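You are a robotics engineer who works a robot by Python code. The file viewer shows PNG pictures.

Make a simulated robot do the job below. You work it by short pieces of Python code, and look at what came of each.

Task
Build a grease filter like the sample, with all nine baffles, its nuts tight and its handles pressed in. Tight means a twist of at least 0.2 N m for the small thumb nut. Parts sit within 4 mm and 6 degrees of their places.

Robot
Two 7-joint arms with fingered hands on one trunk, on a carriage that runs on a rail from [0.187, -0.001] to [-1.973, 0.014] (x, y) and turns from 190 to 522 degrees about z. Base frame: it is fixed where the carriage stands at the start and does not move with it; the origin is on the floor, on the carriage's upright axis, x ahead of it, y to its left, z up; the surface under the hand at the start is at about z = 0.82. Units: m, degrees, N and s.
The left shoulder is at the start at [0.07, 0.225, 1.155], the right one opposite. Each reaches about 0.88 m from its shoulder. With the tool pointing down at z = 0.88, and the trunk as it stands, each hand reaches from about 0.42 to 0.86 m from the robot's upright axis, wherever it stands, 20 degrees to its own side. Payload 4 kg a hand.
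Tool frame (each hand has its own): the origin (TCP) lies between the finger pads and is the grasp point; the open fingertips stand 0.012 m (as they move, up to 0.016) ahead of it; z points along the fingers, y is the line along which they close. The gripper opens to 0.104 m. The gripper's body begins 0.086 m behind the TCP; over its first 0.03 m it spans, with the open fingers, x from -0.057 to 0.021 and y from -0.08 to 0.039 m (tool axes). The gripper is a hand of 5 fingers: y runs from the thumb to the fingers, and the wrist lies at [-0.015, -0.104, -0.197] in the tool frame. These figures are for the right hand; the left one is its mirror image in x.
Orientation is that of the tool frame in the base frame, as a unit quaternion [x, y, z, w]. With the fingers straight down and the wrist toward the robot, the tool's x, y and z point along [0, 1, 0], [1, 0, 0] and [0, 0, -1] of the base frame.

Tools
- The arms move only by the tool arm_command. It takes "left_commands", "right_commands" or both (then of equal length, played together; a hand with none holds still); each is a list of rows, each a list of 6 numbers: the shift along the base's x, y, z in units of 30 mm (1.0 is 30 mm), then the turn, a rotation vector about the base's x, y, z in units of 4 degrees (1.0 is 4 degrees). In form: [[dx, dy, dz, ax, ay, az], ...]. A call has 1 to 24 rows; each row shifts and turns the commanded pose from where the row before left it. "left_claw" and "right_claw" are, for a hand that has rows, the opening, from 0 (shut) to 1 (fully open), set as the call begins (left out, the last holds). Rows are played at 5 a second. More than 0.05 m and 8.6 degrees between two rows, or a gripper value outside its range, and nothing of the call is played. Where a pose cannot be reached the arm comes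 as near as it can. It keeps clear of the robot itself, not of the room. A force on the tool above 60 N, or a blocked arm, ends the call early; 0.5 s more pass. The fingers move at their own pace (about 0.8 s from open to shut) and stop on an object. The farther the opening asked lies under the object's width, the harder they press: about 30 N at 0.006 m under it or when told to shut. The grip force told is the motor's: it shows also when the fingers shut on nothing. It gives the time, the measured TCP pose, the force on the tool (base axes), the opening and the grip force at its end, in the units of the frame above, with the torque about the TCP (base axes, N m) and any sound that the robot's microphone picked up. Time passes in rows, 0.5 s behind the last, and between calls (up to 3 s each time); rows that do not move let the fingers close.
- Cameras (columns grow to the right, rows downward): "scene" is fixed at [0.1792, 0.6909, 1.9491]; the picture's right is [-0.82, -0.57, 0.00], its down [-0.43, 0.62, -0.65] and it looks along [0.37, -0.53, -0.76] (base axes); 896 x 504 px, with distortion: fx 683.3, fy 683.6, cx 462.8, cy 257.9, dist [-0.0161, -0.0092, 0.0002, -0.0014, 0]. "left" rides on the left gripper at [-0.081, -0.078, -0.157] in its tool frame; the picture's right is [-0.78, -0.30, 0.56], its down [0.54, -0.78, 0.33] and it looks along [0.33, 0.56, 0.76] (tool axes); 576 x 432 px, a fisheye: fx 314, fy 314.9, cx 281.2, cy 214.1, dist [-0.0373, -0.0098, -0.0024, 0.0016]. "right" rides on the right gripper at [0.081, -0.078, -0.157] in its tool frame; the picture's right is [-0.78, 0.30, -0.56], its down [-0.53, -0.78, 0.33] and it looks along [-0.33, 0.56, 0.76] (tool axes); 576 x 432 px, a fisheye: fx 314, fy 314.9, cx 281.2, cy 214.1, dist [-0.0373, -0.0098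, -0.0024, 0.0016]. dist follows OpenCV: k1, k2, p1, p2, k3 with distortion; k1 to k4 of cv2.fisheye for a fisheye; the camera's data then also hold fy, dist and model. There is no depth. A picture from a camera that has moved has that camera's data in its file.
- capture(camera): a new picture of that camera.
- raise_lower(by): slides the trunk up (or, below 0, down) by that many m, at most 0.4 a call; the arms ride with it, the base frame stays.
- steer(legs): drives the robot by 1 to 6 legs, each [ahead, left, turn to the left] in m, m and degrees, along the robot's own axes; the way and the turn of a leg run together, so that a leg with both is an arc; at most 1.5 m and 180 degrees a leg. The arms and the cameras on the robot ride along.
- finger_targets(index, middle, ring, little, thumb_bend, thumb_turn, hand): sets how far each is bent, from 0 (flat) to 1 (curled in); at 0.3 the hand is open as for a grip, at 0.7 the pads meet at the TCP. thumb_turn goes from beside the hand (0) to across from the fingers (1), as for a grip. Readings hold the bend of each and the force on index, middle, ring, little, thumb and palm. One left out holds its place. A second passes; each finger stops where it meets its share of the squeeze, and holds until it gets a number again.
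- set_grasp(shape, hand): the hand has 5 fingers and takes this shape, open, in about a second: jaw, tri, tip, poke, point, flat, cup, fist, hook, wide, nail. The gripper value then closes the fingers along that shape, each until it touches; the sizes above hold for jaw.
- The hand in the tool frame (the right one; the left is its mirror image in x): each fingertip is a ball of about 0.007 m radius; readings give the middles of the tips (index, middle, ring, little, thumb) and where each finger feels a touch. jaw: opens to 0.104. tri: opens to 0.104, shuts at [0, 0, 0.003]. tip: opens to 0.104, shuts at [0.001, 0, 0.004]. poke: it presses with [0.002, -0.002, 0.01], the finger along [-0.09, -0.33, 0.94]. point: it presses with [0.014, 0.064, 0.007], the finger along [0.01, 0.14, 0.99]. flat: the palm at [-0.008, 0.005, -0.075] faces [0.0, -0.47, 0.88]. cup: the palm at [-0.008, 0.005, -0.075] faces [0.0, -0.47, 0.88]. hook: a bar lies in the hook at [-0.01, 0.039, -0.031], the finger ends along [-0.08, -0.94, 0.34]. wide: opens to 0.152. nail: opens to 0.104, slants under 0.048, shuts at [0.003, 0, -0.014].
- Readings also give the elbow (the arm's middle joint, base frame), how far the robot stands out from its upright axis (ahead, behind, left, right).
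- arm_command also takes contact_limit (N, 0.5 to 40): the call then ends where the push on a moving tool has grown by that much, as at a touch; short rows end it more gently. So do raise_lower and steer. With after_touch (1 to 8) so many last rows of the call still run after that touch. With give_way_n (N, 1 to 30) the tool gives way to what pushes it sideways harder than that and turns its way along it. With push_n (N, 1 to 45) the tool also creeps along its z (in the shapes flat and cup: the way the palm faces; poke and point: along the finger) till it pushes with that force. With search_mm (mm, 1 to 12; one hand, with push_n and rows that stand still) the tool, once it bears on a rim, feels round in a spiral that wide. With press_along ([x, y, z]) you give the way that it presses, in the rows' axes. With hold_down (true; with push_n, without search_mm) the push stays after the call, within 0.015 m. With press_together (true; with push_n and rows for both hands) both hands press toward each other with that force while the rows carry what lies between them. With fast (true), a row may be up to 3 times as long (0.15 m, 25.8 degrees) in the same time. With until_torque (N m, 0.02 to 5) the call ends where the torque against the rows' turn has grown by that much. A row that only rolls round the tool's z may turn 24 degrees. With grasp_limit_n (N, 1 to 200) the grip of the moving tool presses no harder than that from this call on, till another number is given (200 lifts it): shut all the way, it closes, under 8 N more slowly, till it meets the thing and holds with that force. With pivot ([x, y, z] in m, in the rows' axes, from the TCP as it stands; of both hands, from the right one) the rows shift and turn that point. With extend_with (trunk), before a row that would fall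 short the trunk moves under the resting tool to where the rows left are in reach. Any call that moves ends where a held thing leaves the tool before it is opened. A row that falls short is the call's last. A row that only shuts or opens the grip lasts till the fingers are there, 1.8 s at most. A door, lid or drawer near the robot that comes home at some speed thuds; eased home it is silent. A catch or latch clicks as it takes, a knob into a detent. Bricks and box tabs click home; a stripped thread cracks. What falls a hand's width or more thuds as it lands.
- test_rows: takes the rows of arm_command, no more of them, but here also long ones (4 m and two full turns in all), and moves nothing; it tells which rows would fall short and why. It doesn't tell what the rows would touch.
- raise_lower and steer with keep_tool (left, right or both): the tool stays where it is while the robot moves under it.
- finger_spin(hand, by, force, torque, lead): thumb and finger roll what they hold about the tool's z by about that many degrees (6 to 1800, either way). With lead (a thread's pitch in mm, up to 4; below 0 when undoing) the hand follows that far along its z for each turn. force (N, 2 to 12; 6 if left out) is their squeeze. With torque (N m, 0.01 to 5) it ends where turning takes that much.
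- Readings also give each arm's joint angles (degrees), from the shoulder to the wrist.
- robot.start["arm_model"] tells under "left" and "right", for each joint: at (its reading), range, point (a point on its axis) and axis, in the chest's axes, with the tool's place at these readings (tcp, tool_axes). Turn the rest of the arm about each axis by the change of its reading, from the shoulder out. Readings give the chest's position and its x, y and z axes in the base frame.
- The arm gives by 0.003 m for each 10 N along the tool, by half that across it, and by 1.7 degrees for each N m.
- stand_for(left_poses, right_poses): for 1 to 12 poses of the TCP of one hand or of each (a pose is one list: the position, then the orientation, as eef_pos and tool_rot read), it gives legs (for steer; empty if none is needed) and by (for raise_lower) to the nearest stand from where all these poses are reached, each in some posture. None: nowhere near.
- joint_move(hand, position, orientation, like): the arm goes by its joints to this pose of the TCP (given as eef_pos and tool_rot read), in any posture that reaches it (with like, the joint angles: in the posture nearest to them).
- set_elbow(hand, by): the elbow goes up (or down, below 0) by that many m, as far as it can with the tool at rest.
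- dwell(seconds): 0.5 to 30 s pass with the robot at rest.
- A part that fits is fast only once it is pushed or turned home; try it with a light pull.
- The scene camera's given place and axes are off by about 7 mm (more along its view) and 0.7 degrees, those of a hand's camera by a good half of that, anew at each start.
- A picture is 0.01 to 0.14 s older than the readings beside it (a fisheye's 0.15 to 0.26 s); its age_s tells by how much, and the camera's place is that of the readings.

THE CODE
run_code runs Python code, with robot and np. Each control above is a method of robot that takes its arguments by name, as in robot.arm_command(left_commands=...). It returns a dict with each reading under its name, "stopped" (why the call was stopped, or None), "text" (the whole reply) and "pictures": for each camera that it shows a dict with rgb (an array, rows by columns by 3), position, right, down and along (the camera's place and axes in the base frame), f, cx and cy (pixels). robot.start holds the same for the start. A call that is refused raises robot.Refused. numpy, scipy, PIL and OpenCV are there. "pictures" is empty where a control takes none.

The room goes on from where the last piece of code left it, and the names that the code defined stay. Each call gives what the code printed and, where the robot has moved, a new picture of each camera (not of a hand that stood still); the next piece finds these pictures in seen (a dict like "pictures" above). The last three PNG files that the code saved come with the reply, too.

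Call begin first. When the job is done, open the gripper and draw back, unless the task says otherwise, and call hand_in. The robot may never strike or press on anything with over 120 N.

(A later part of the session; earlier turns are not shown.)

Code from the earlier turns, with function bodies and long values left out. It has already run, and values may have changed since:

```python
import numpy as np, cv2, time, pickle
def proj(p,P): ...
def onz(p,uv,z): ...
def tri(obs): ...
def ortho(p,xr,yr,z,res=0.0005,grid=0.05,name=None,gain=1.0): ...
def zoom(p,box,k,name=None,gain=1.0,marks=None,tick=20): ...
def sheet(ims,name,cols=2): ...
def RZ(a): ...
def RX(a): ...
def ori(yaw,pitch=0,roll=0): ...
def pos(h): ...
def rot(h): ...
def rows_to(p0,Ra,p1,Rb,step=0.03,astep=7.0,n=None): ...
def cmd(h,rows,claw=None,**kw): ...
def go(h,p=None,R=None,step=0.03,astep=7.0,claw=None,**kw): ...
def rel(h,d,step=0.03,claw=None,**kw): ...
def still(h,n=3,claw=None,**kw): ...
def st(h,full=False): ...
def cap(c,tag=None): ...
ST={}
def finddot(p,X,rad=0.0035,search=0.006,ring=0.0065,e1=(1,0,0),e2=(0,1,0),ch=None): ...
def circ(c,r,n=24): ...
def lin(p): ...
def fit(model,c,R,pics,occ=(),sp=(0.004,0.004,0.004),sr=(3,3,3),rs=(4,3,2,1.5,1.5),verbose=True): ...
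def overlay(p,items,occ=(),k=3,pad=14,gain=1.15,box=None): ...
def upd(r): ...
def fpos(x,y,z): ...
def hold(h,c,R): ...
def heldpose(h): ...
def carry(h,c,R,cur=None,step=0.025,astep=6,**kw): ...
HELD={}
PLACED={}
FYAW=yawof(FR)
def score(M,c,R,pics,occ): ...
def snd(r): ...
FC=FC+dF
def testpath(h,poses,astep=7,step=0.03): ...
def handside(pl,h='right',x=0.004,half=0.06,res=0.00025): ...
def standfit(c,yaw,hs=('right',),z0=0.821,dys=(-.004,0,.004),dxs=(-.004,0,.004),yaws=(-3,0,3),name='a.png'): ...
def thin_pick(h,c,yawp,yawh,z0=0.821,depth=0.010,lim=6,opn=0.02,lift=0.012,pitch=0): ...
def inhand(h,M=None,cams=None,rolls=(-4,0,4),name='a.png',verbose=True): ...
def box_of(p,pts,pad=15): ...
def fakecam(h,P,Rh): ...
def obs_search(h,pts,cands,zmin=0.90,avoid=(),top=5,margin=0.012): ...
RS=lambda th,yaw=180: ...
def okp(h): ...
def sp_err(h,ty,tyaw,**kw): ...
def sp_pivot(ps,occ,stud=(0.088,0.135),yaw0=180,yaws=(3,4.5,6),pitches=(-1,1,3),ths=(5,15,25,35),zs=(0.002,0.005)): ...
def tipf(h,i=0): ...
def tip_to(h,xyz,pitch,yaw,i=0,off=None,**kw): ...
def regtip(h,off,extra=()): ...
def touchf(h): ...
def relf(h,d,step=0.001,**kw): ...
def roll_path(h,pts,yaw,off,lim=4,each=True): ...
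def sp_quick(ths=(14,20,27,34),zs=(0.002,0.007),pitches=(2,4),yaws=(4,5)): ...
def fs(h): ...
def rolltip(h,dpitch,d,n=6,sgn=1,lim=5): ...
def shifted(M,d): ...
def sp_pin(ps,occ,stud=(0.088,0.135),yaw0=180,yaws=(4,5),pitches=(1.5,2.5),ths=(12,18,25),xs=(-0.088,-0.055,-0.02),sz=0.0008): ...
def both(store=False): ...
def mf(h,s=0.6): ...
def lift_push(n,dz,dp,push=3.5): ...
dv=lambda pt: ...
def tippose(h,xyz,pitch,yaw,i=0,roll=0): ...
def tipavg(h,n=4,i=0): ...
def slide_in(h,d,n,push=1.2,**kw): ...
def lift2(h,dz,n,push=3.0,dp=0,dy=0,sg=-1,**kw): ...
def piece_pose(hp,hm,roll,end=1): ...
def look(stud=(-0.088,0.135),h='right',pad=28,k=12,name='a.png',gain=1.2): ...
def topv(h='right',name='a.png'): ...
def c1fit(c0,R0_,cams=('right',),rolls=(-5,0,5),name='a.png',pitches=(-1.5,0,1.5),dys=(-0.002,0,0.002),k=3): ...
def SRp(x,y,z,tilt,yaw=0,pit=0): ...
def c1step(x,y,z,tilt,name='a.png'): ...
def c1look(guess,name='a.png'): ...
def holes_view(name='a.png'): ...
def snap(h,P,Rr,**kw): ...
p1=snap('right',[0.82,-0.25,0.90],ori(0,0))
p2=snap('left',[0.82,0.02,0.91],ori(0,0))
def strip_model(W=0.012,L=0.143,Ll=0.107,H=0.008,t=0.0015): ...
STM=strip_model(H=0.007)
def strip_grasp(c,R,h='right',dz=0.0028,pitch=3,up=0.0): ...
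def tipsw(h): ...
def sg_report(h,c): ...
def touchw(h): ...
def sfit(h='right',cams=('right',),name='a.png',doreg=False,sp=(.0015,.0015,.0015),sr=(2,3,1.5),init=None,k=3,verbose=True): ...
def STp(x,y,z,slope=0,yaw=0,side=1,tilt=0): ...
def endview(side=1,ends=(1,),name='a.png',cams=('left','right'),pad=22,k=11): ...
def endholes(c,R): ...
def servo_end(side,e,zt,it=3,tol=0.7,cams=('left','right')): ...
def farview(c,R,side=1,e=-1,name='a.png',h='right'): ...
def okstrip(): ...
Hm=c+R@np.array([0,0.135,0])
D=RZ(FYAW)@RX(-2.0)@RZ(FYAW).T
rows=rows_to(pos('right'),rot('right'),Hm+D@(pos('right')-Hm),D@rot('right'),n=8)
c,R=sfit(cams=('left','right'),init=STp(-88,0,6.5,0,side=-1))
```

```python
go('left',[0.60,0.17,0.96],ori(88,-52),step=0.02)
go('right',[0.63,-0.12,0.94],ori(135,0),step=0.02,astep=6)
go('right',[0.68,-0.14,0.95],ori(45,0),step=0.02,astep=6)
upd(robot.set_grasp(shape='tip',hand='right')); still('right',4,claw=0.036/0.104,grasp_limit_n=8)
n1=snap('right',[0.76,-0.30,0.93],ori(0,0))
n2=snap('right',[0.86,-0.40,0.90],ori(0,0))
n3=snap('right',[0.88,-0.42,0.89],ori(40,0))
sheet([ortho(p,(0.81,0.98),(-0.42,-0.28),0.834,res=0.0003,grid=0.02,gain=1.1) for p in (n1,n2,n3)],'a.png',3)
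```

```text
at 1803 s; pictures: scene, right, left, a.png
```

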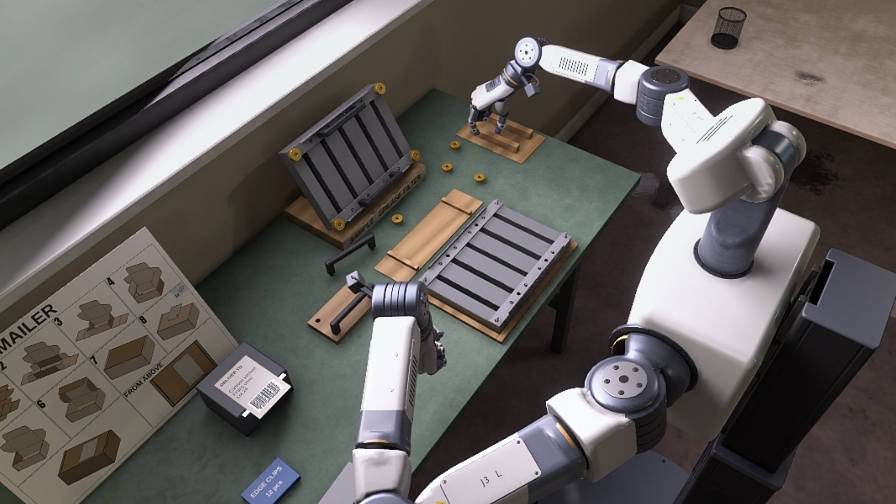

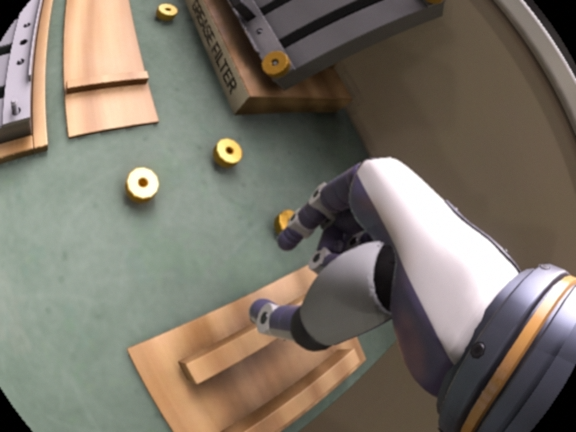

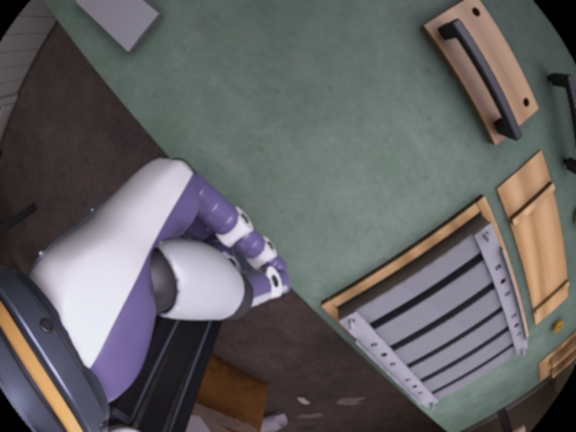

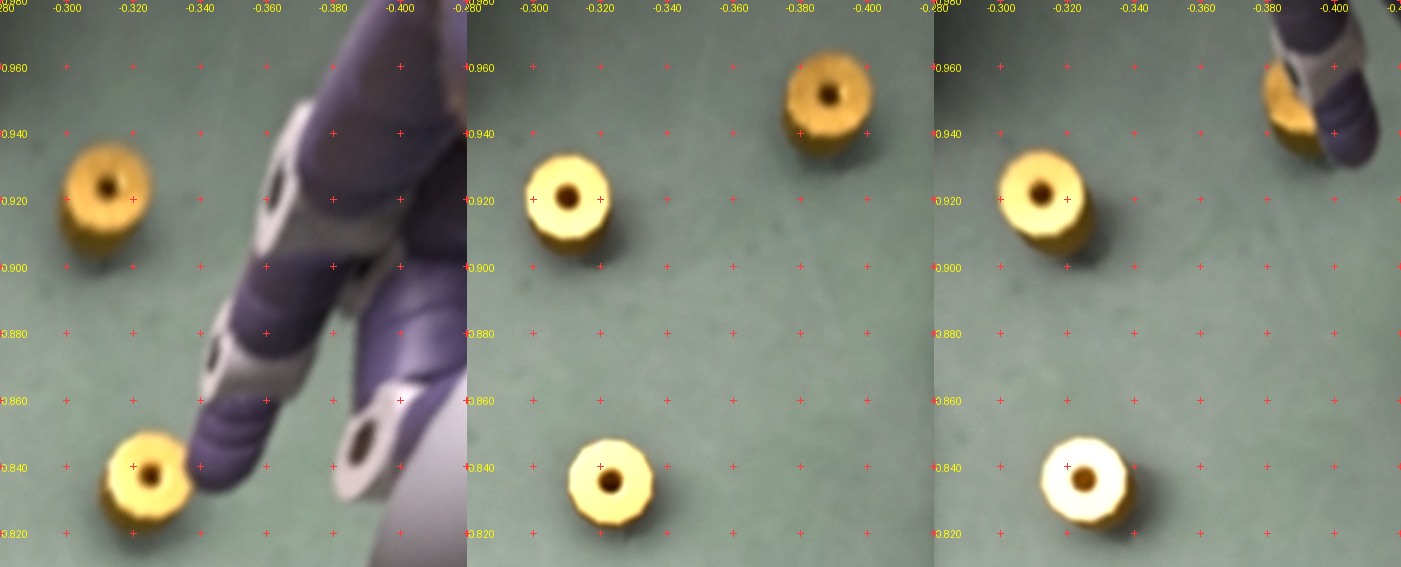

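```python
def nut_model(r=0.0127,H=0.0138,rh=0.0034):
    return dict(E=np.vstack([circ((0,0,0),r,48),circ((0,0,0),rh,20)]),B=[((-r*.68,-r*.68,-H),(r*.68,r*.68,-0.001))])
NUT=nut_model(); NP={}
for k,xy,pp in (('N1',(0.836,-0.324),[n1,n2,n3]),('N2',(0.9215,-0.311),[n1,n2,n3]),('N3',(0.952,-0.389),[n2]),('N4',(0.905,-0.109),[p1,p2])):
    obs=[]
    for p in pp:
        uv,s,Q=finddot(p,np.array([xy[0],xy[1],0.834]),rad=0.003,search=0.006,ring=0.007)
        if uv is not None and s>0.6: obs.append((p,uv))
    if len(obs)>1: X,res=tri(obs); print(k,np.round(X,4),res)
    NP[k]=np.mean([onz(p,uv,0.834) for p,uv in obs],0); print(k,np.round(NP[k],4))
def nut_pose(h,c,yaw,up=0.0,dz=-0.0042):
    """hand pose: the two tips' middle over c, dz under the nut's top"""
    T=np.array(ST[h+'_fingertips']); Rh=ori(yaw,0); mid=Rh@((T[0]+T[4])/2)
    return c+[0,0,dz+up]-mid,Rh
def nut_see(h,c,search=0.004,p=None):
    p=p or cap(h); uv,s,Q=finddot(p,c,rad=0.003,search=search,ring=0.007)
    return (onz(p,uv,c[2]) if uv is not None else None),s,p
go('right',*nut_pose('right',NP['N1'],0,up=0.05),step=0.02,astep=6)
go('right',*nut_pose('right',NP['N1'],0,up=0.02),step=0.01); still('right',2)
X,s,p=nut_see('right',NP['N1']); print(X,s); st('right',True); sg_report('right',X)
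zoom(p,(200,170,380,370),4,name='a.png',gain=1.1,marks=[X])
```

```text
N1 [ 0.836  -0.3241  0.8348] [array([-0.7,  0.4]), array([1.7, 0.1]), array([-0.2, -1.2])]
N1 [ 0.8364 -0.3243  0.834 ]
N2 [ 0.9217 -0.3113  0.8346] [array([-0.8,  0.7]), array([ 1.7, -0.3]), array([-0.2, -1. ])]
N2 [ 0.9222 -0.3114  0.834 ]
N3 [ 0.9518 -0.3884  0.834 ]
numpy/_core/fromnumeric.py:3860: RuntimeWarning: Mean of empty slice.
  return _methods._mean(a, axis=axis, dtype=dtype,
numpy/_core/_methods.py:144: RuntimeWarning: invalid value encountered in scalar divide
  ret = ret.dtype.type(ret / rcount)
N4 nan
[ 0.8364     -0.32386667  0.834     ] 0.9053356647491455
right pos [ 0.8365 -0.3245  0.8533] ypr [-0.2 -0.2 -0. ] F [0.2, -0.1, -0.2] T [0.0, 0.02, 0.0] w 0.0359 gf 0.0 ff [0.0, 0.1, 0.1, 0.0, 0.0, 0.0]
   j [88.5, 53.8, -106.9, 86.9, 61.3, -43.5, 49.5] elbow [0.4637, -0.4875, 1.1528] chest [0.1811, -0.0015, 1.1627] 
   tips [[0.0, 0.025, 0.0035], [-0.0087, -0.0036, -0.047], [-0.025, -0.0075, -0.0548], [-0.0365, -0.0078, -0.0619], [-0.0003, -0.0254, 0.0025]] [0.56, 0.93, 0.95, 0.96, 0.57, 1.0]
  idx [25.1 -0.7 15.7] thumb [-25.3  -0.9  16.9] F [0.2, -0.1, -0.2] ff [0.0, 0.1, 0.1, 0.0, 0.0, 0.0] w 0.0359 []
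at 1807 s; pictures: scene, right, a.png
```

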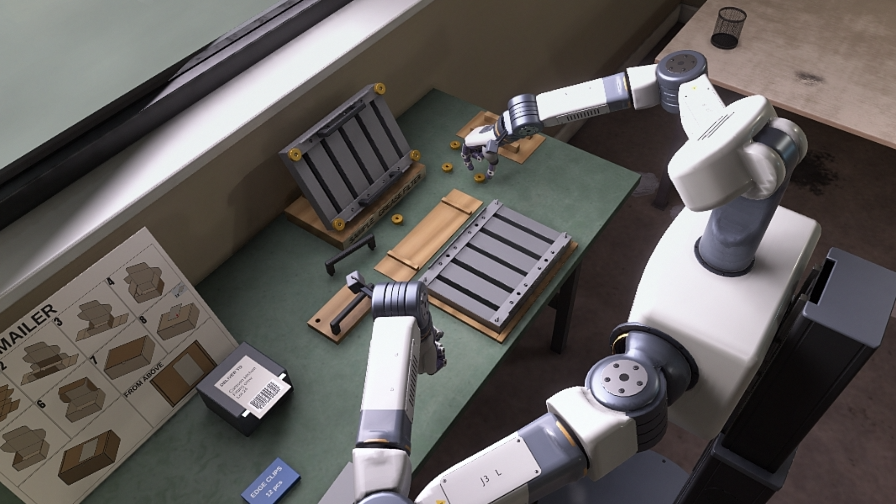

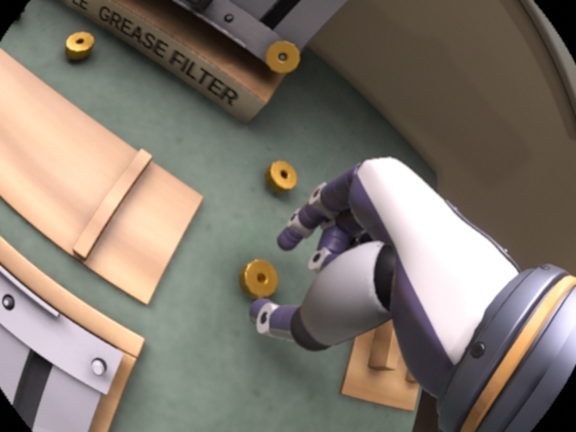

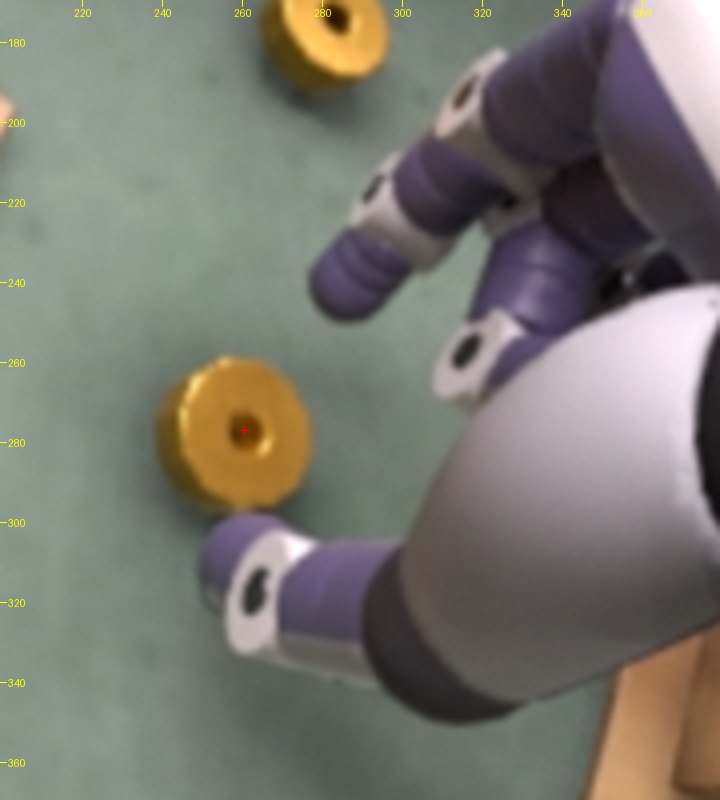

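```python
ZN=0.8346
def nut_pick(h,X,yaw,lim=8):
    X=np.array([X[0],X[1],ZN])
    go(h,*nut_pose(h,X,yaw,up=0.007),step=0.003,contact_limit=2); still(h,2)
    X2,s,p=nut_see(h,X); print('seen',np.round((X2-X)*1e3,1),round(s,2)); sg_report(h,X2)
    r=go(h,*nut_pose(h,X2,yaw,dz=-0.0048),step=0.001,contact_limit=1.5); still(h,2)
    X3,s,p=nut_see(h,X2); sg_report(h,X3)
    return X3
X=nut_pick('right',X,0)
still('right',8,claw=0.0,grasp_limit_n=8); sg_report('right',X); print(ST['right_fingertips'])
hold('right',X,np.eye(3))
rel('right',[0,0,0.016],step=0.002); still('right',2)
def nut_inhand(h,name='a.png',cams=None,doreg=False):
    c0,R0_=heldpose(h); ps=[cap(k) for k in (cams or (h,))]
    T=tipsw(h); occ=[(T[i],np.eye(3),[((-.0075,)*3,(.0075,.0075,.02))]) for i in (0,4)]
    for p in ps:
        if p['cam']==h: p['mask']=False
    c,R=fit(NUT,c0,R0_,ps,occ=occ,sp=(.002,.002,.0008),sr=(3,3,0.01),rs=(3,2,1.5,1.5),verbose=False)
    print('  nut in tool',np.round(rot(h).T@(c-pos(h))*1e3,1),'axis',np.round(R[:,2],3),'score %.2f'%score(NUT,c,R,ps,occ))
    if name: sheet([overlay(p,[(NUT,c,R)],occ=occ,k=7,pad=25,gain=1.1) for p in ps],name,len(ps))
    return c,R
c,R=nut_inhand('right'); sg_report('right',c)
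```

```text
seen [-1.6  1.   0. ] 0.93
  idx [26.1 -0.6  2.9] thumb [-24.3  -0.8   3.9] F [-0.6, -0.4, -1.1] ff [0.0, 0.0, 0.1, 0.1, 0.1, 0.1] w 0.0359 []
  idx [25.   0.4 -6.7] thumb [-26.1   0.   -4.9] F [0.2, 0.1, 0.2] ff [0.0, 0.1, 0.0, 0.0, 0.1, 0.0] w 0.0375 []
  idx [15.6 -0.4 -6.8] thumb [-19.3   0.3  -6.1] F [0.4, -0.1, -0.5] ff [7.8, 0.1, 0.0, 0.1, 7.3, 0.0] w 0.0203 [(0, [12.3, 1.0, -7.3]), (4, [-13.0, 0.3, -6.4])]
[[-0.0008, 0.0156, 0.0036], [-0.0079, -0.0018, -0.0587], [-0.0246, -0.0051, -0.0645], [-0.036, -0.0061, -0.0709], [-0.0001, -0.0193, 0.0027]]
  nut in tool [-0.4 -0.5 -3.2] axis [ 0.009 -0.008  1.   ] score 0.99
  idx [16.1 -0.4 -6.7] thumb [-18.8   0.4  -6. ] F [0.0, -1.0, -0.1] ff [7.2, 0.0, 0.1, 0.0, 7.2, 0.1] w 0.0202 [(0, [11.7, 0.5, -7.5]), (4, [-12.0, -0.1, -6.6])]
at 1816 s; pictures: scene, right, a.png
```

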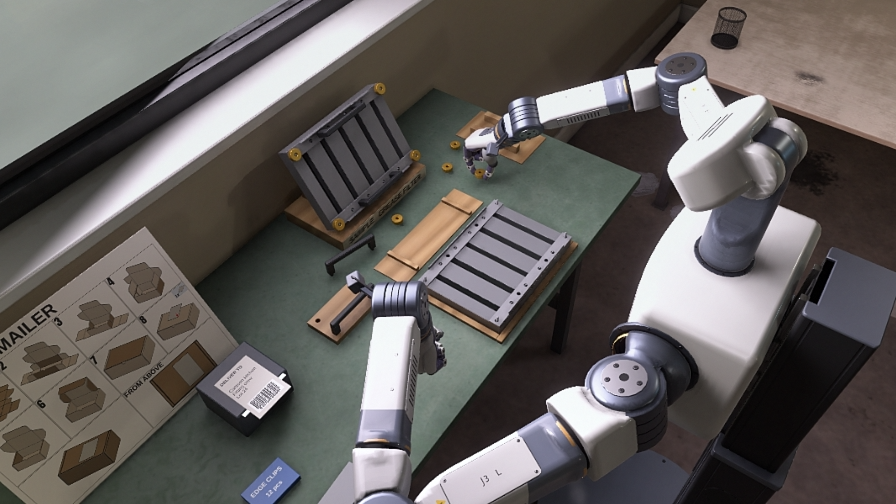

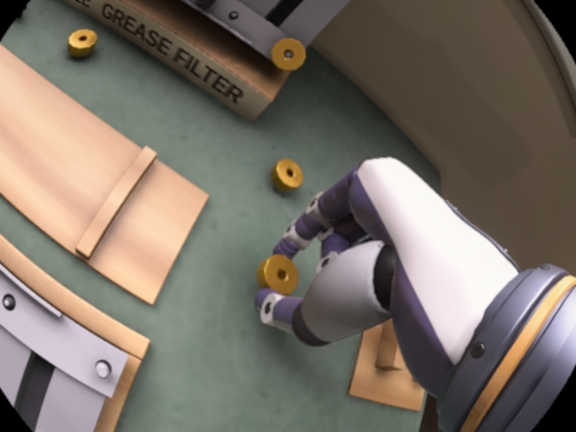

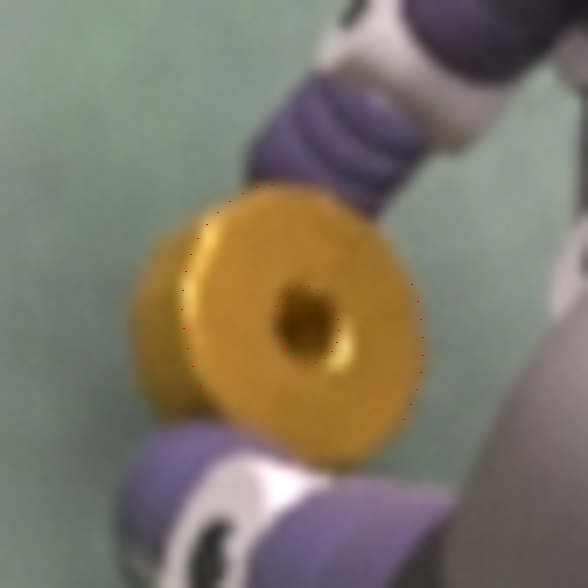

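```python
hold('right',c,np.eye(3)); HN=0.0142
def stud(sx,sy,z=0.0): return fpos(0.088*sx,0.135*sy,z)
def nut_to(h,P,yaw=None,**kw):
    """P: place of the nut's bottom centre"""
    c0,_=heldpose(h); Rh=rot(h) if yaw is None else ori(yaw,0)
    return go(h,np.array(P)+[0,0,HN]-Rh@HELD[h][0],Rh,**kw)
def studview(h,sx,sy,name='a.png',pad=30,k=12,off=(0,0,0),gain=1.1):
    p=cap(h); S=[stud(sx,sy,z)+off for z in (0.0045,0.018)]
    im=zoom(p,box_of(p,S,pad=pad),k,gain=gain,marks=S,tick=10,name=name); return p,im
rel('right',[0,0,0.055],step=0.015)
nut_to('right',stud(1,-1,0.045),0,step=0.015); still('right',2)
p,im=studview('right',1,-1)
```

```text
at 1820 s; pictures: scene, right, a.png
```

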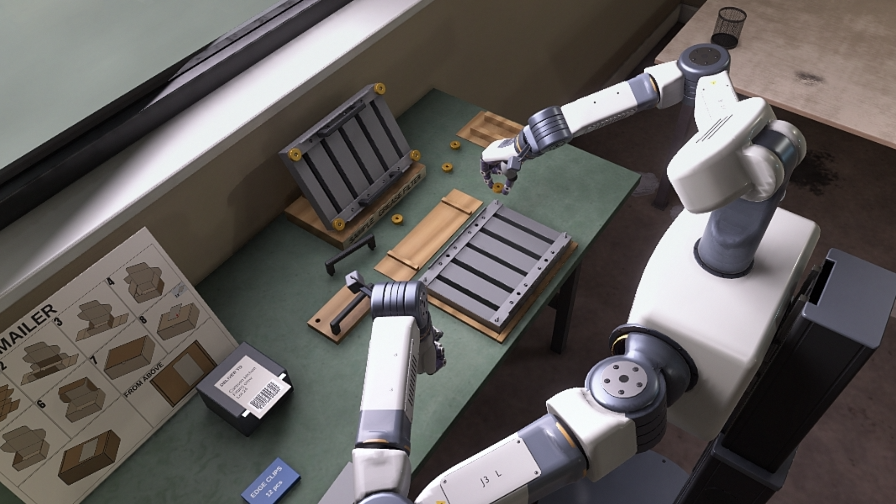

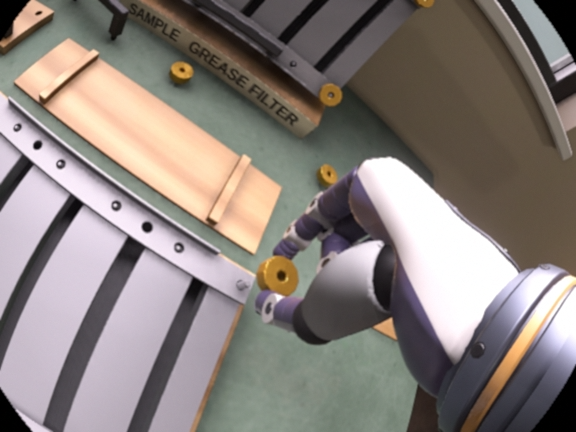

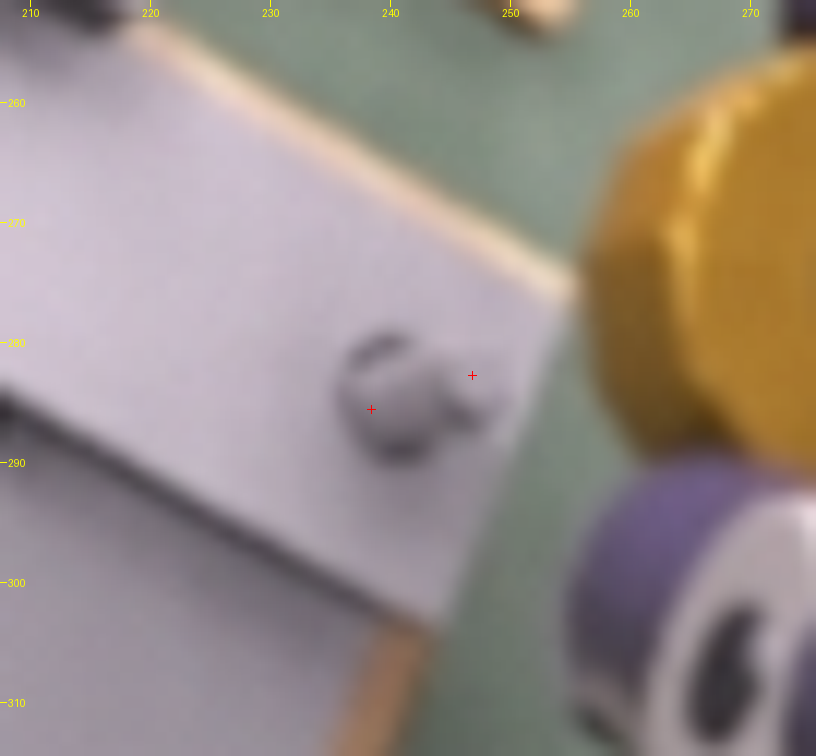

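```python
S=onz(p,(247.5,284),FC[2]+0.018); print(np.round((S-stud(1,-1,0.018))*1e3,1))
def nutz(h): 
    c,_=heldpose(h); return np.round(RZ(FYAW).T@(c-[0,0,HN]-FC)*1e3,1)
S0=stud(1,-1,0)+[-0.0005,-0.0002,0]
nut_to('right',S0+[0,0,0.024],step=0.004); still('right',2); print(nutz('right'))
r=nut_to('right',S0+[0,0,0.010],step=0.0007,contact_limit=1.5); print(nutz('right'),mf('right')); st('right')
c,R=nut_inhand('right')
```

```text
[-0.6 -0.8  0. ]
[  87.2 -135.    23.7]
  STOP: stopped in row 10 (right hand): the force on the tool changed by as much as was asked; the commanded pose now lies on the row's line, as far along as the tool got
[  87.2 -135.    19.9] [ 0.95  0.12 -0.07]
right pos [ 0.7416 -0.2515  0.8813] ypr [0.2 0.1 0.1] F [1.6, -0.2, -0.3] T [0.01, 0.01, 0.02] w 0.0172 gf 8.5 ff [8.0, 0.0, 0.0, 0.0, 7.2, 0.1]
  nut in tool [-0.9 -2.1 -3. ] axis [ 0.018 -0.019  1.   ] score 0.98
at 1826 s; pictures: scene, right, a.png
```

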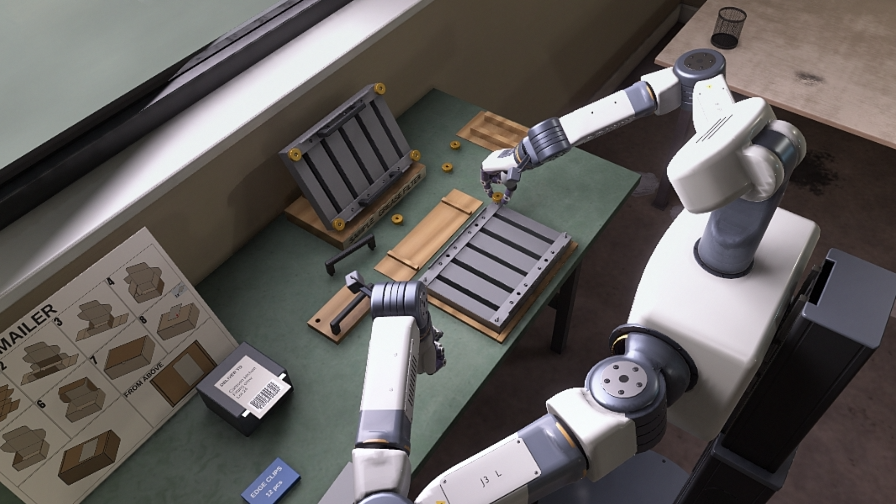

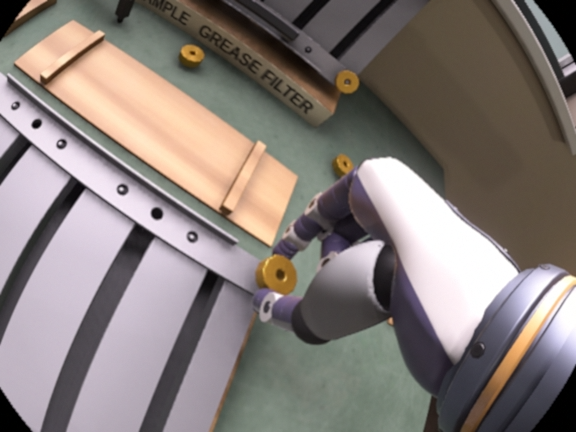

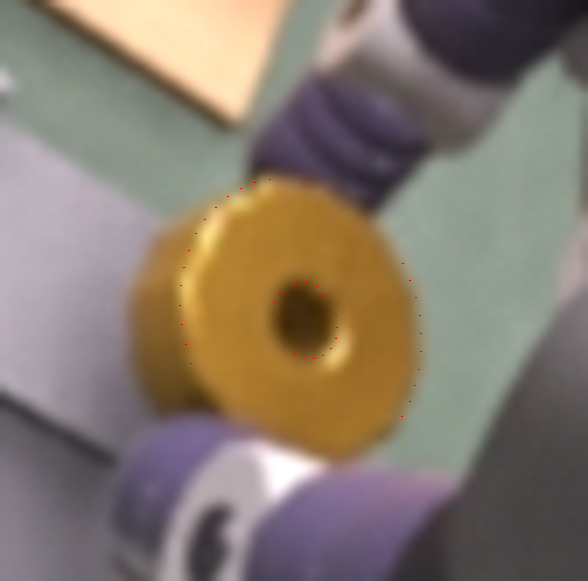

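```python
hold('right',c,np.eye(3)); print(nutz('right'))
relf('right',[1.3,0,0],step=0.0007); print(mf('right'))
for i in range(8):
    r=relf('right',[0,0,-1.0],step=0.0005); f=mf('right',0.6); print(nutz('right'),np.round(f,1))
    if f[2]>1.5: break
    if np.hypot(f[0],f[1])>0.8: relf('right',[0.5*f[0],0.5*f[1],0],step=0.001)
c,R=nut_inhand('right'); st('right')
```

```text
[  85.6 -135.5   19.9]
[0.85 0.16 0.01]
[  85.7 -135.4   19.4] [1.1 0.2 1. ]
[  86.7 -136.3   18.6] [0.5 0.4 1.2]
[  86.8 -134.2   15.1] [ 0.4 -0.2 -0.4]
[  86.6 -133.8   14. ] [-0.   0.1 -0.5]
[  85.8 -135.    12.3] [ 0.2 -0.4 -0.6]
[  85.8 -135.    12.3] [ 0.3  0.1 -0.5]
[  87.2 -134.2   10.6] [-0.2  0.8 -0.2]
[  85.6 -134.7    9.8] [ 1.2  1.6 -0.1]
  nut in tool [-1.6 -0.2 -3.2] axis [ 0.01  -0.016  1.   ] score 0.98
right pos [ 0.7417 -0.2506  0.8712] ypr [0.2 0.1 0.1] F [0.6, 1.2, -0.6] T [0.02, 0.01, 0.02] w 0.0194 gf 8.4 ff [7.6, 0.0, 0.0, 0.0, 7.2, 0.1]
at 1838 s; pictures: scene, right, a.png
```

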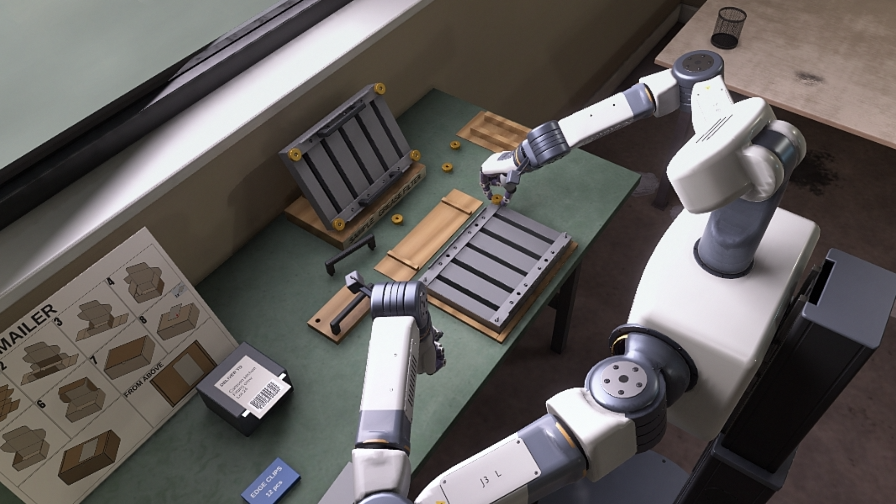

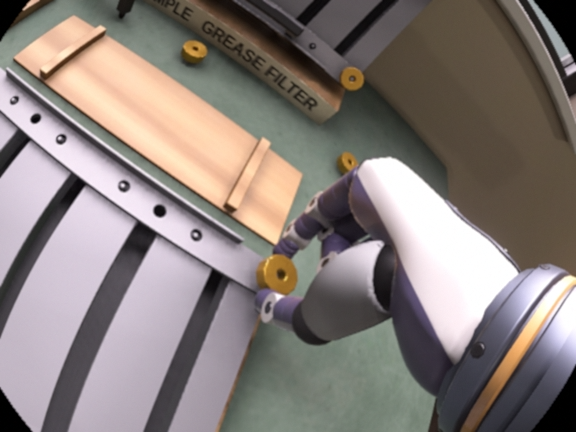

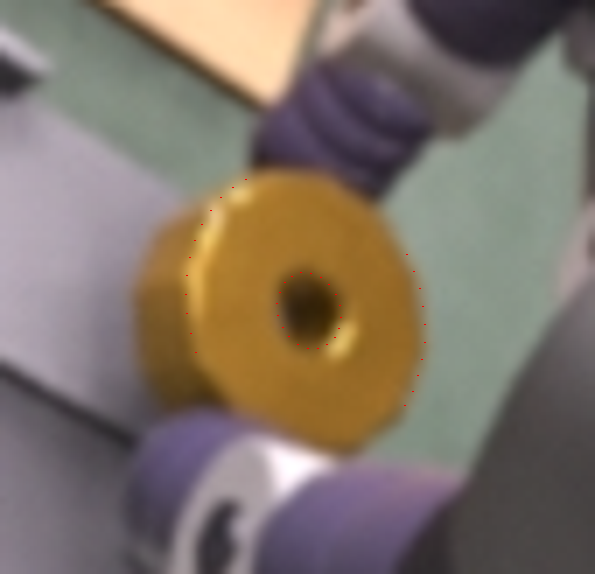

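```python
hold('right',c,np.eye(3))
for i in range(8):
    r=relf('right',[0,0,-0.7],step=0.0004); f=mf('right',0.6); print(nutz('right'),np.round(f,1),ST['right_finger forces'],snd(r))
    if f[2]>2.0: break
    if np.hypot(f[0],f[1])>0.8: relf('right',[0.4*f[0],0.4*f[1],0],step=0.001)
c,R=nut_inhand('right'); st('right'); hold('right',c,np.eye(3)); print(nutz('right'),touchf('right'))
```

```text
[  88.8 -135.6    9.7] [ 0.1  0.6 -0.8] [7.4, 0.0, 0.1, 0.0, 7.3, 0.0] None
[  88.9 -135.5    9.3] [ 0.  -0.2  1.5] [7.5, 0.1, 0.0, 0.0, 7.4, 0.1] None
[  88.6 -134.4    8.9] [0.2 0.3 1.9] [7.8, 0.0, 0.1, 0.1, 7.3, 0.1] None
[  88.6 -134.3    8.6] [-0.1 -0.5  3.5] [7.8, 0.1, 0.0, 0.0, 7.7, 0.1] None
  nut in tool [-1.4 -0.9 -3.1] axis [0.002 0.005 1.   ] score 1.00
right pos [ 0.7427 -0.2496  0.8699] ypr [0.2 0.2 0.1] F [-1.4, -1.0, 3.0] T [-0.04, 0.02, 0.0] w 0.0194 gf 8.5 ff [7.8, 0.1, 0.0, 0.0, 7.7, 0.1]
[  87.9 -134.1    8.5] [(0, [100.4, -131.7, 15.7]), (4, [76.4, -132.6, 15.9])]
at 1842 s; pictures: scene, a.png
```

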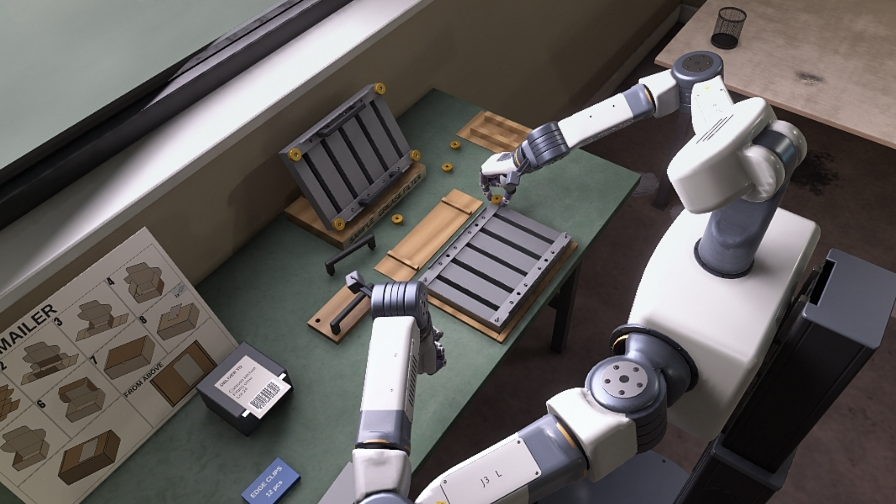

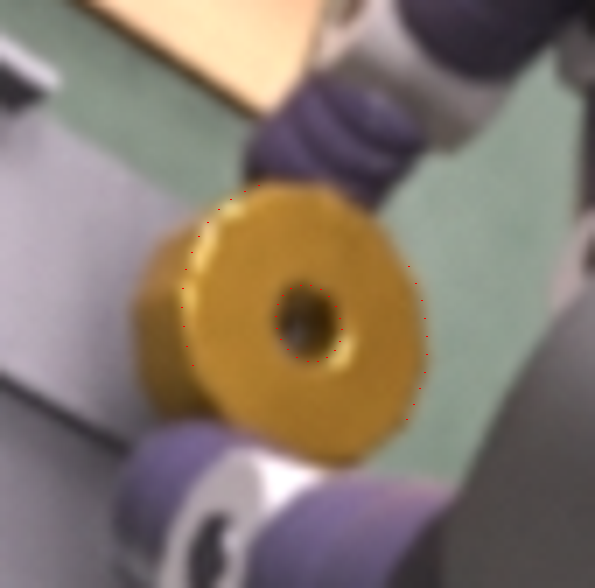

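```python
def spin(h,by,**kw):
    t0=ST.get('time'); r=upd(robot.finger_spin(hand=h,by=by,**kw))
    for l in r['text'].split('\n'):
        if ':' in l and l.split(':')[0] in r and 'sound' not in l and 'stopped' not in l: continue
        if l.strip(): print('  TXT:',l)
    print('  stopped:',r['stopped']); return r
r=spin('right',360,force=6,lead=1.0,torque=0.1)
print([k for k in r.keys()])
st('right',True)
p=cap('right'); zoom(p,(220,200,340,340),6,name='a.png',gain=1.2)
```

```text
stopped: None
['stopped', 'text', 'time', 'left_eef_pos', 'left_tool_rot', 'left_wrist_force', 'left_wrist_torque', 'left_gripper_width', 'left_finger_force', 'left_shape', 'left_bend', 'left_finger forces', 'left_fingertips', 'left_joint angles', 'left_elbow', 'right_eef_pos', 'right_tool_rot', 'right_wrist_force', 'right_wrist_torque', 'right_gripper_width', 'right_finger_force', 'right_shape', 'right_bend', 'right_finger forces', 'right_fingertips', 'right_joint angles', 'right_elbow', 'trunk travel left (down, up)', 'robot x, y, heading', 'stands out', 'chest position', 'chest axes', 'fingers rolled', 'strokes', 'pictures']
right pos [ 0.7432 -0.2515  0.8679] ypr [0.2 0.1 0.1] F [0.2, -0.6, -0.8] T [0.0, -0.03, 0.0] w 0.0259 gf 0.1 ff [0.0, 0.0, 0.0, 0.0, 0.0, 0.0]
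   j [88.2, 58.9, -104.7, 112.4, 47.2, -57.1, 69.5] elbow [0.445, -0.5067, 1.1495] chest [0.1796, -0.0019, 1.1584] 
   tips [[0.0073, 0.0204, 0.0034], [-0.008, -0.0033, -0.0507], [-0.0254, -0.0055, -0.0586], [-0.036, -0.0057, -0.0658], [-0.0058, -0.0227, 0.0025]] [0.6, 0.95, 0.98, 0.99, 0.63, 1.0]
at 1861 s; pictures: scene, right, a.png
```

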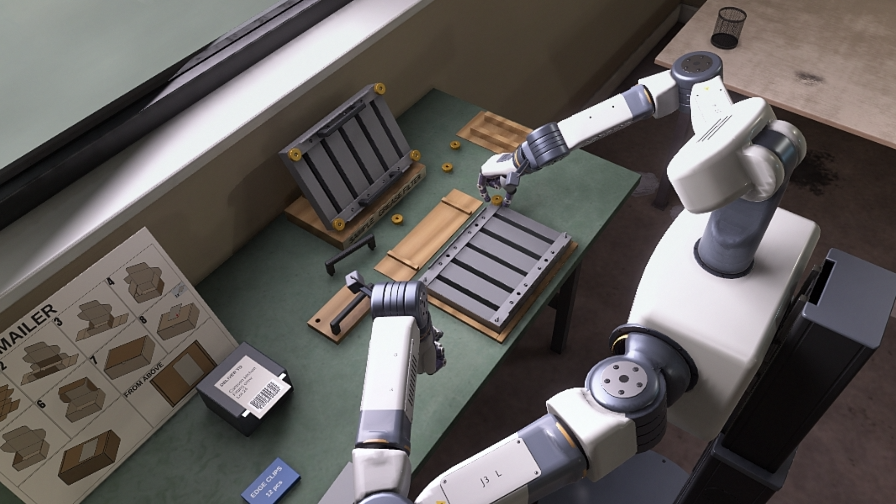

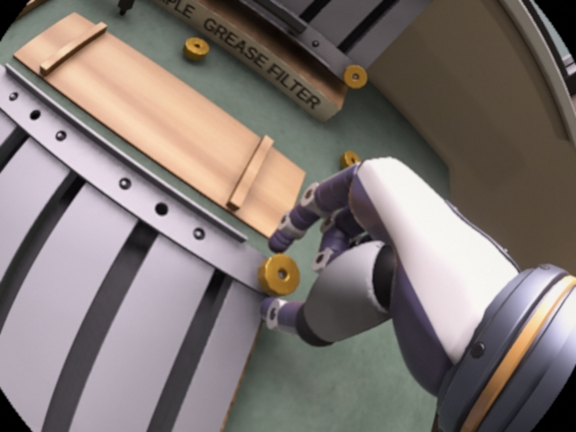

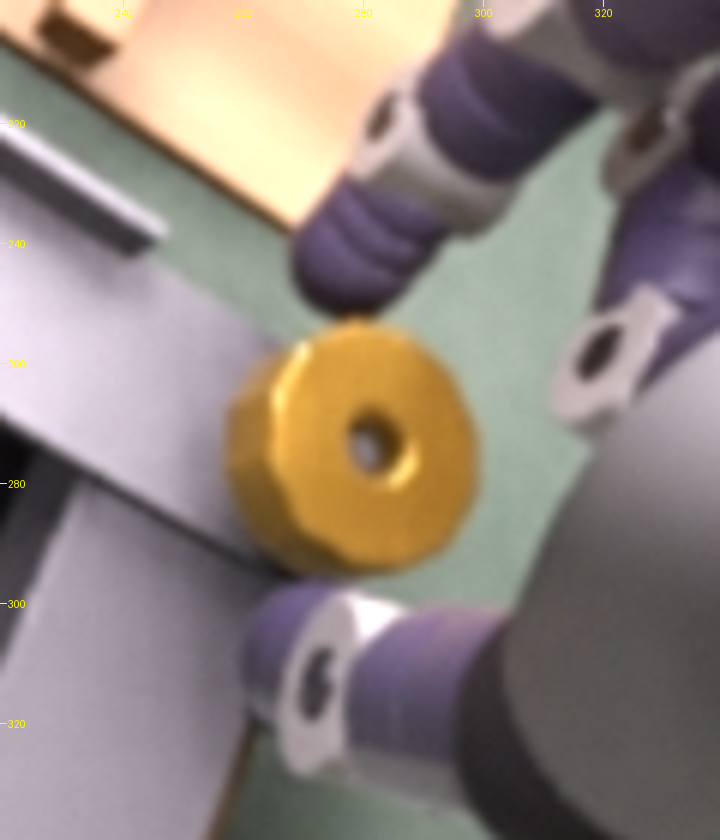

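```python
print(r['fingers rolled'],r['strokes'])
print(r['text'][:300])
def nut_rel(h,name='a.png'):
    p=cap(h); p['mask']=False
    c0=pos(h)+rot(h)@np.array([-0.0008,-0.0008,-0.0035])
    T=tipsw(h); occ=[(T[i],np.eye(3),[((-.0075,)*3,(.0075,.0075,.02))]) for i in (0,4)]
    c,R=fit(NUT,c0,np.eye(3),[p],occ=occ,sp=(.002,.002,.002),sr=(3,3,0.01),rs=(4,3,2,1.5,1.5),verbose=False)
    print('  nut in tool',np.round(rot(h).T@(c-pos(h))*1e3,1),'frame top',np.round(RZ(FYAW).T@(c-FC)*1e3,1),'axis',np.round(R[:,2],3),'hole px',np.round(proj(p,c),1))
    im=zoom(p,(225,205,335,335),6,name=name,gain=1.2); return c,im
nut_rel('right',None)
r=spin('right',720,force=6,lead=1.0,torque=0.1); print(r['fingers rolled'],r['strokes']); st('right')
nut_rel('right')
```

```text
357.0 9
time: 1860.8
left_eef_pos: [0.5998, 0.1714, 0.9607]
left_tool_rot: [0.016, 0.897, -0.441, -0.007]
left_wrist_force: [0.7, 0.3, 0.6]
left_wrist_torque: [-0.02, 0.0, 0.01]
left_gripper_width: 0.0001
left_finger_force: 2.4
left_shape: tip
left_bend: [0.7, 0.96, 0.98, 0.99, 0.7, 1.0]
left_finger forces:
  nut in tool [-0.5 -1.2 -3.6] frame top [  88.1 -135.1   21.2] axis [-0.003  0.017  1.   ] hole px [282.4 273.4]
  stopped: None
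720.0 19
right pos [ 0.7427 -0.2508  0.8667] ypr [0.2 0.1 0.1] F [0.9, 0.6, -0.7] T [-0.01, 0.0, 0.01] w 0.0259 gf 0.1 ff [0.0, 0.0, 0.0, 0.0, 0.0, 0.0]
  nut in tool [ 0.9 -1.2 -2.1] frame top [  87.5 -133.    18.6] axis [0.016 0.007 1.   ] hole px [281.5 274.2]
at 1901 s; pictures: scene, a.png
```

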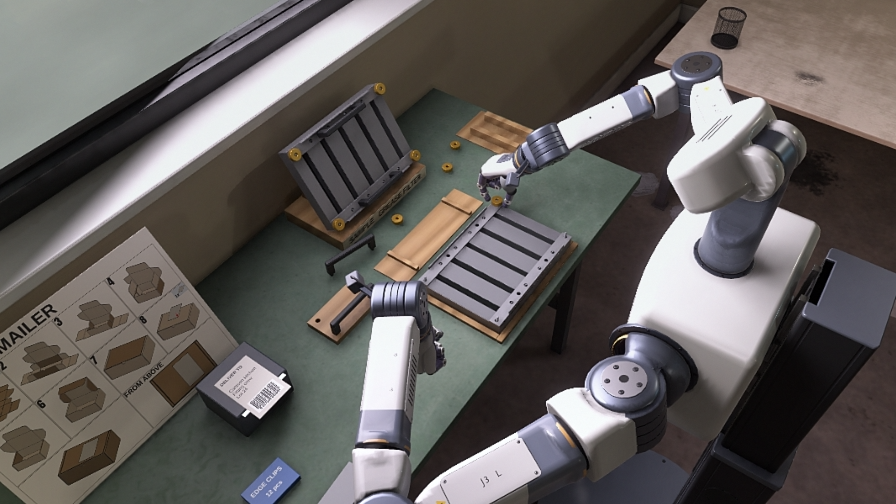

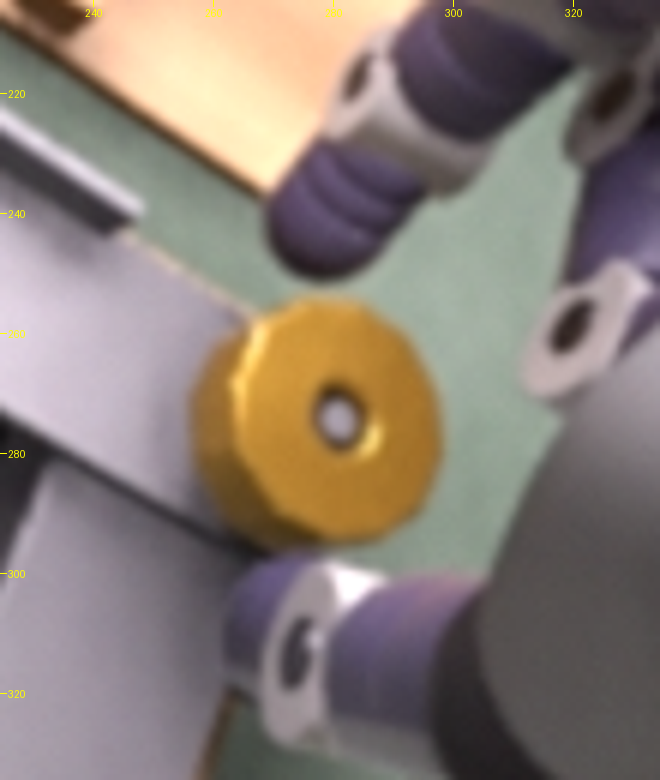

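```python
r=spin('right',900,force=7,lead=0.6,torque=0.1); print(r['fingers rolled'],r['strokes']); st('right')
print([ (k,r[k]) for k in r if k not in ST0K] if 'ST0K' in globals() else '')
nut_rel('right')
```

```text
TXT: stopped: the twist at the wrist rose to the torque asked for
  stopped: the twist at the wrist rose to the torque asked for
108.0 5
right pos [ 0.7433 -0.2492  0.8632] ypr [-30.9  -1.4   0.6] F [0.3, 0.3, 0.3] T [0.0, 0.01, -0.03] w 0.0296 gf 0.1 ff [0.1, 0.1, 0.0, 0.0, 0.3, 0.0]

  nut in tool [-3.5 -0.7 -4.9] frame top [  87.1 -135.1   17.8] axis [0.    0.003 1.   ] hole px [286.8 272.9]
at 1927 s; pictures: scene, right, a.png
```

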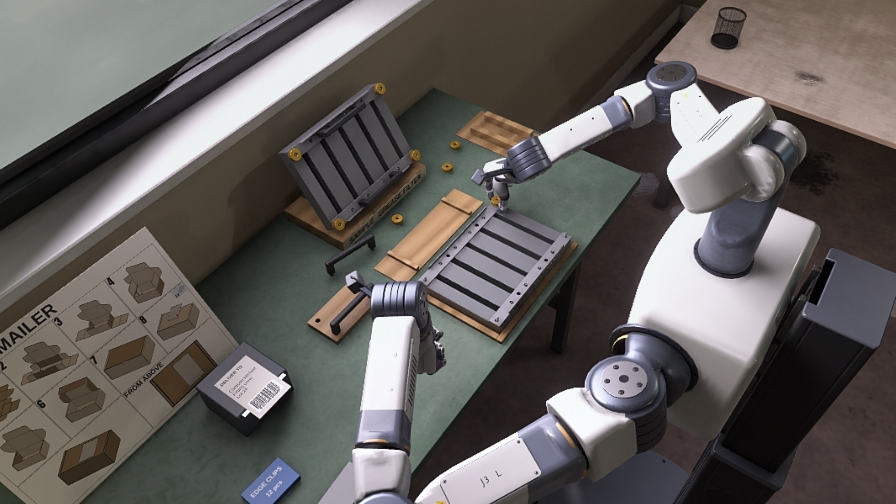

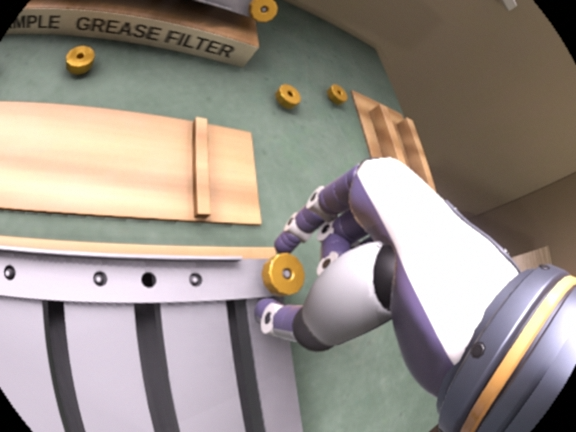

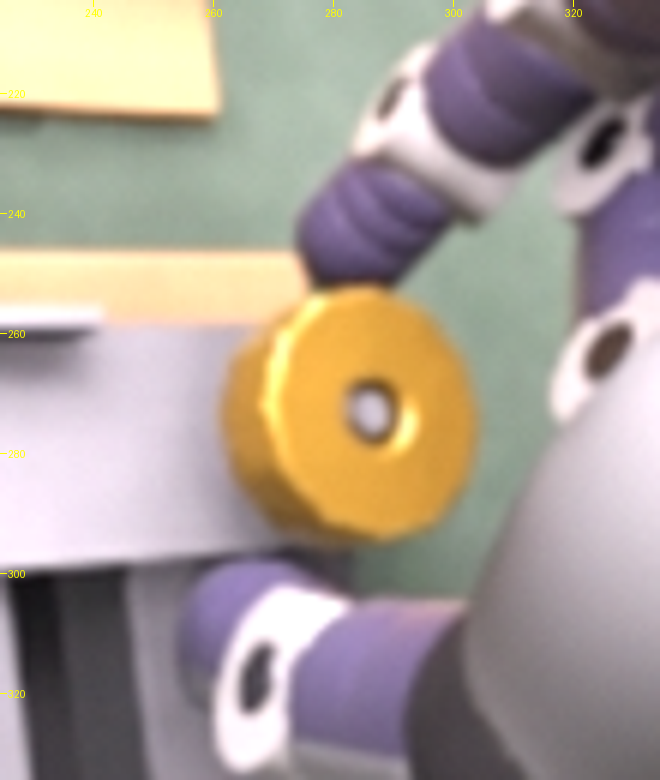

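```python
def nut_leave(h):
    still(h,4,claw=0.036/0.104,grasp_limit_n=8); 
    if max(ST[h+'_finger forces'])>1.5: print('touching',ST[h+'_finger forces']); return False
    rel(h,[0,0,0.02],step=0.004,contact_limit=3); rel(h,[0,0,0.03],step=0.015); return True
def nut_fetch(h,k,yaw):
    upd(robot.set_grasp(shape='tip',hand=h)); still(h,4,claw=0.036/0.104,grasp_limit_n=8)
    X=np.array([NP[k][0],NP[k][1],ZN])
    go(h,*nut_pose(h,X,yaw,up=0.075),step=0.02,astep=6)
    go(h,*nut_pose(h,X,yaw,up=0.022),step=0.012,contact_limit=3); still(h,2)
    X2,s,p=nut_see(h,X,search=0.007); print('seen',np.round((X2-X)*1e3,1),round(s,2))
    assert s>0.6
    X=nut_pick(h,X2,yaw)
    T=tipsw(h); d=X-(T[0]+T[4])/2
    if np.hypot(d[0],d[1])>0.0008: rel(h,[d[0],d[1],0],step=0.001)
    still(h,8,claw=0.0,grasp_limit_n=8); sg_report(h,X)
    hold(h,X,np.eye(3)); rel(h,[0,0,0.016],step=0.002); still(h,2)
    c,R=nut_inhand(h); sg_report(h,c); hold(h,c,np.eye(3))
nut_leave('right')
nut_fetch('right','N2',-15)
```

```text
seen [0.4 1.6 0. ] 0.87
seen [-1.2  0.6  0. ] 0.88
  idx [25.9 -8.2  3.3] thumb [-23.4   5.2   4.2] F [0.2, 0.2, 0.6] ff [0.1, 0.0, 0.0, 0.1, 0.0, 0.0] w 0.0354 []
  idx [27.  -5.2 -6.7] thumb [-22.3   8.1  -5.8] F [0.7, 0.0, 0.6] ff [0.0, 0.0, 0.0, 0.0, 0.5, 0.1] w 0.0354 [(4, [-24.1, 11.6, -14.4])]
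  idx [19.6 -4.6 -5.8] thumb [-17.    6.4  -4.7] F [-0.1, 0.6, 0.1] ff [4.4, 0.0, 0.1, 0.1, 3.4, 0.0] w 0.0198 [(0, [16.9, -4.0, -8.7]), (4, [-10.4, 3.7, -3.9])]
  nut in tool [-0.2 -0.7 -1.5] axis [ 0.001 -0.007  1.   ] score 0.94
  idx [18.6 -5.  -5.8] thumb [-18.    6.   -4.6] F [-0.3, 0.1, -0.2] ff [3.2, 0.1, 0.0, 0.1, 3.2, 0.1] w 0.0197 [(0, [13.2, -4.9, -4.7]), (4, [-11.3, 3.9, -4.3])]
at 1949 s; pictures: scene, right, a.png
```

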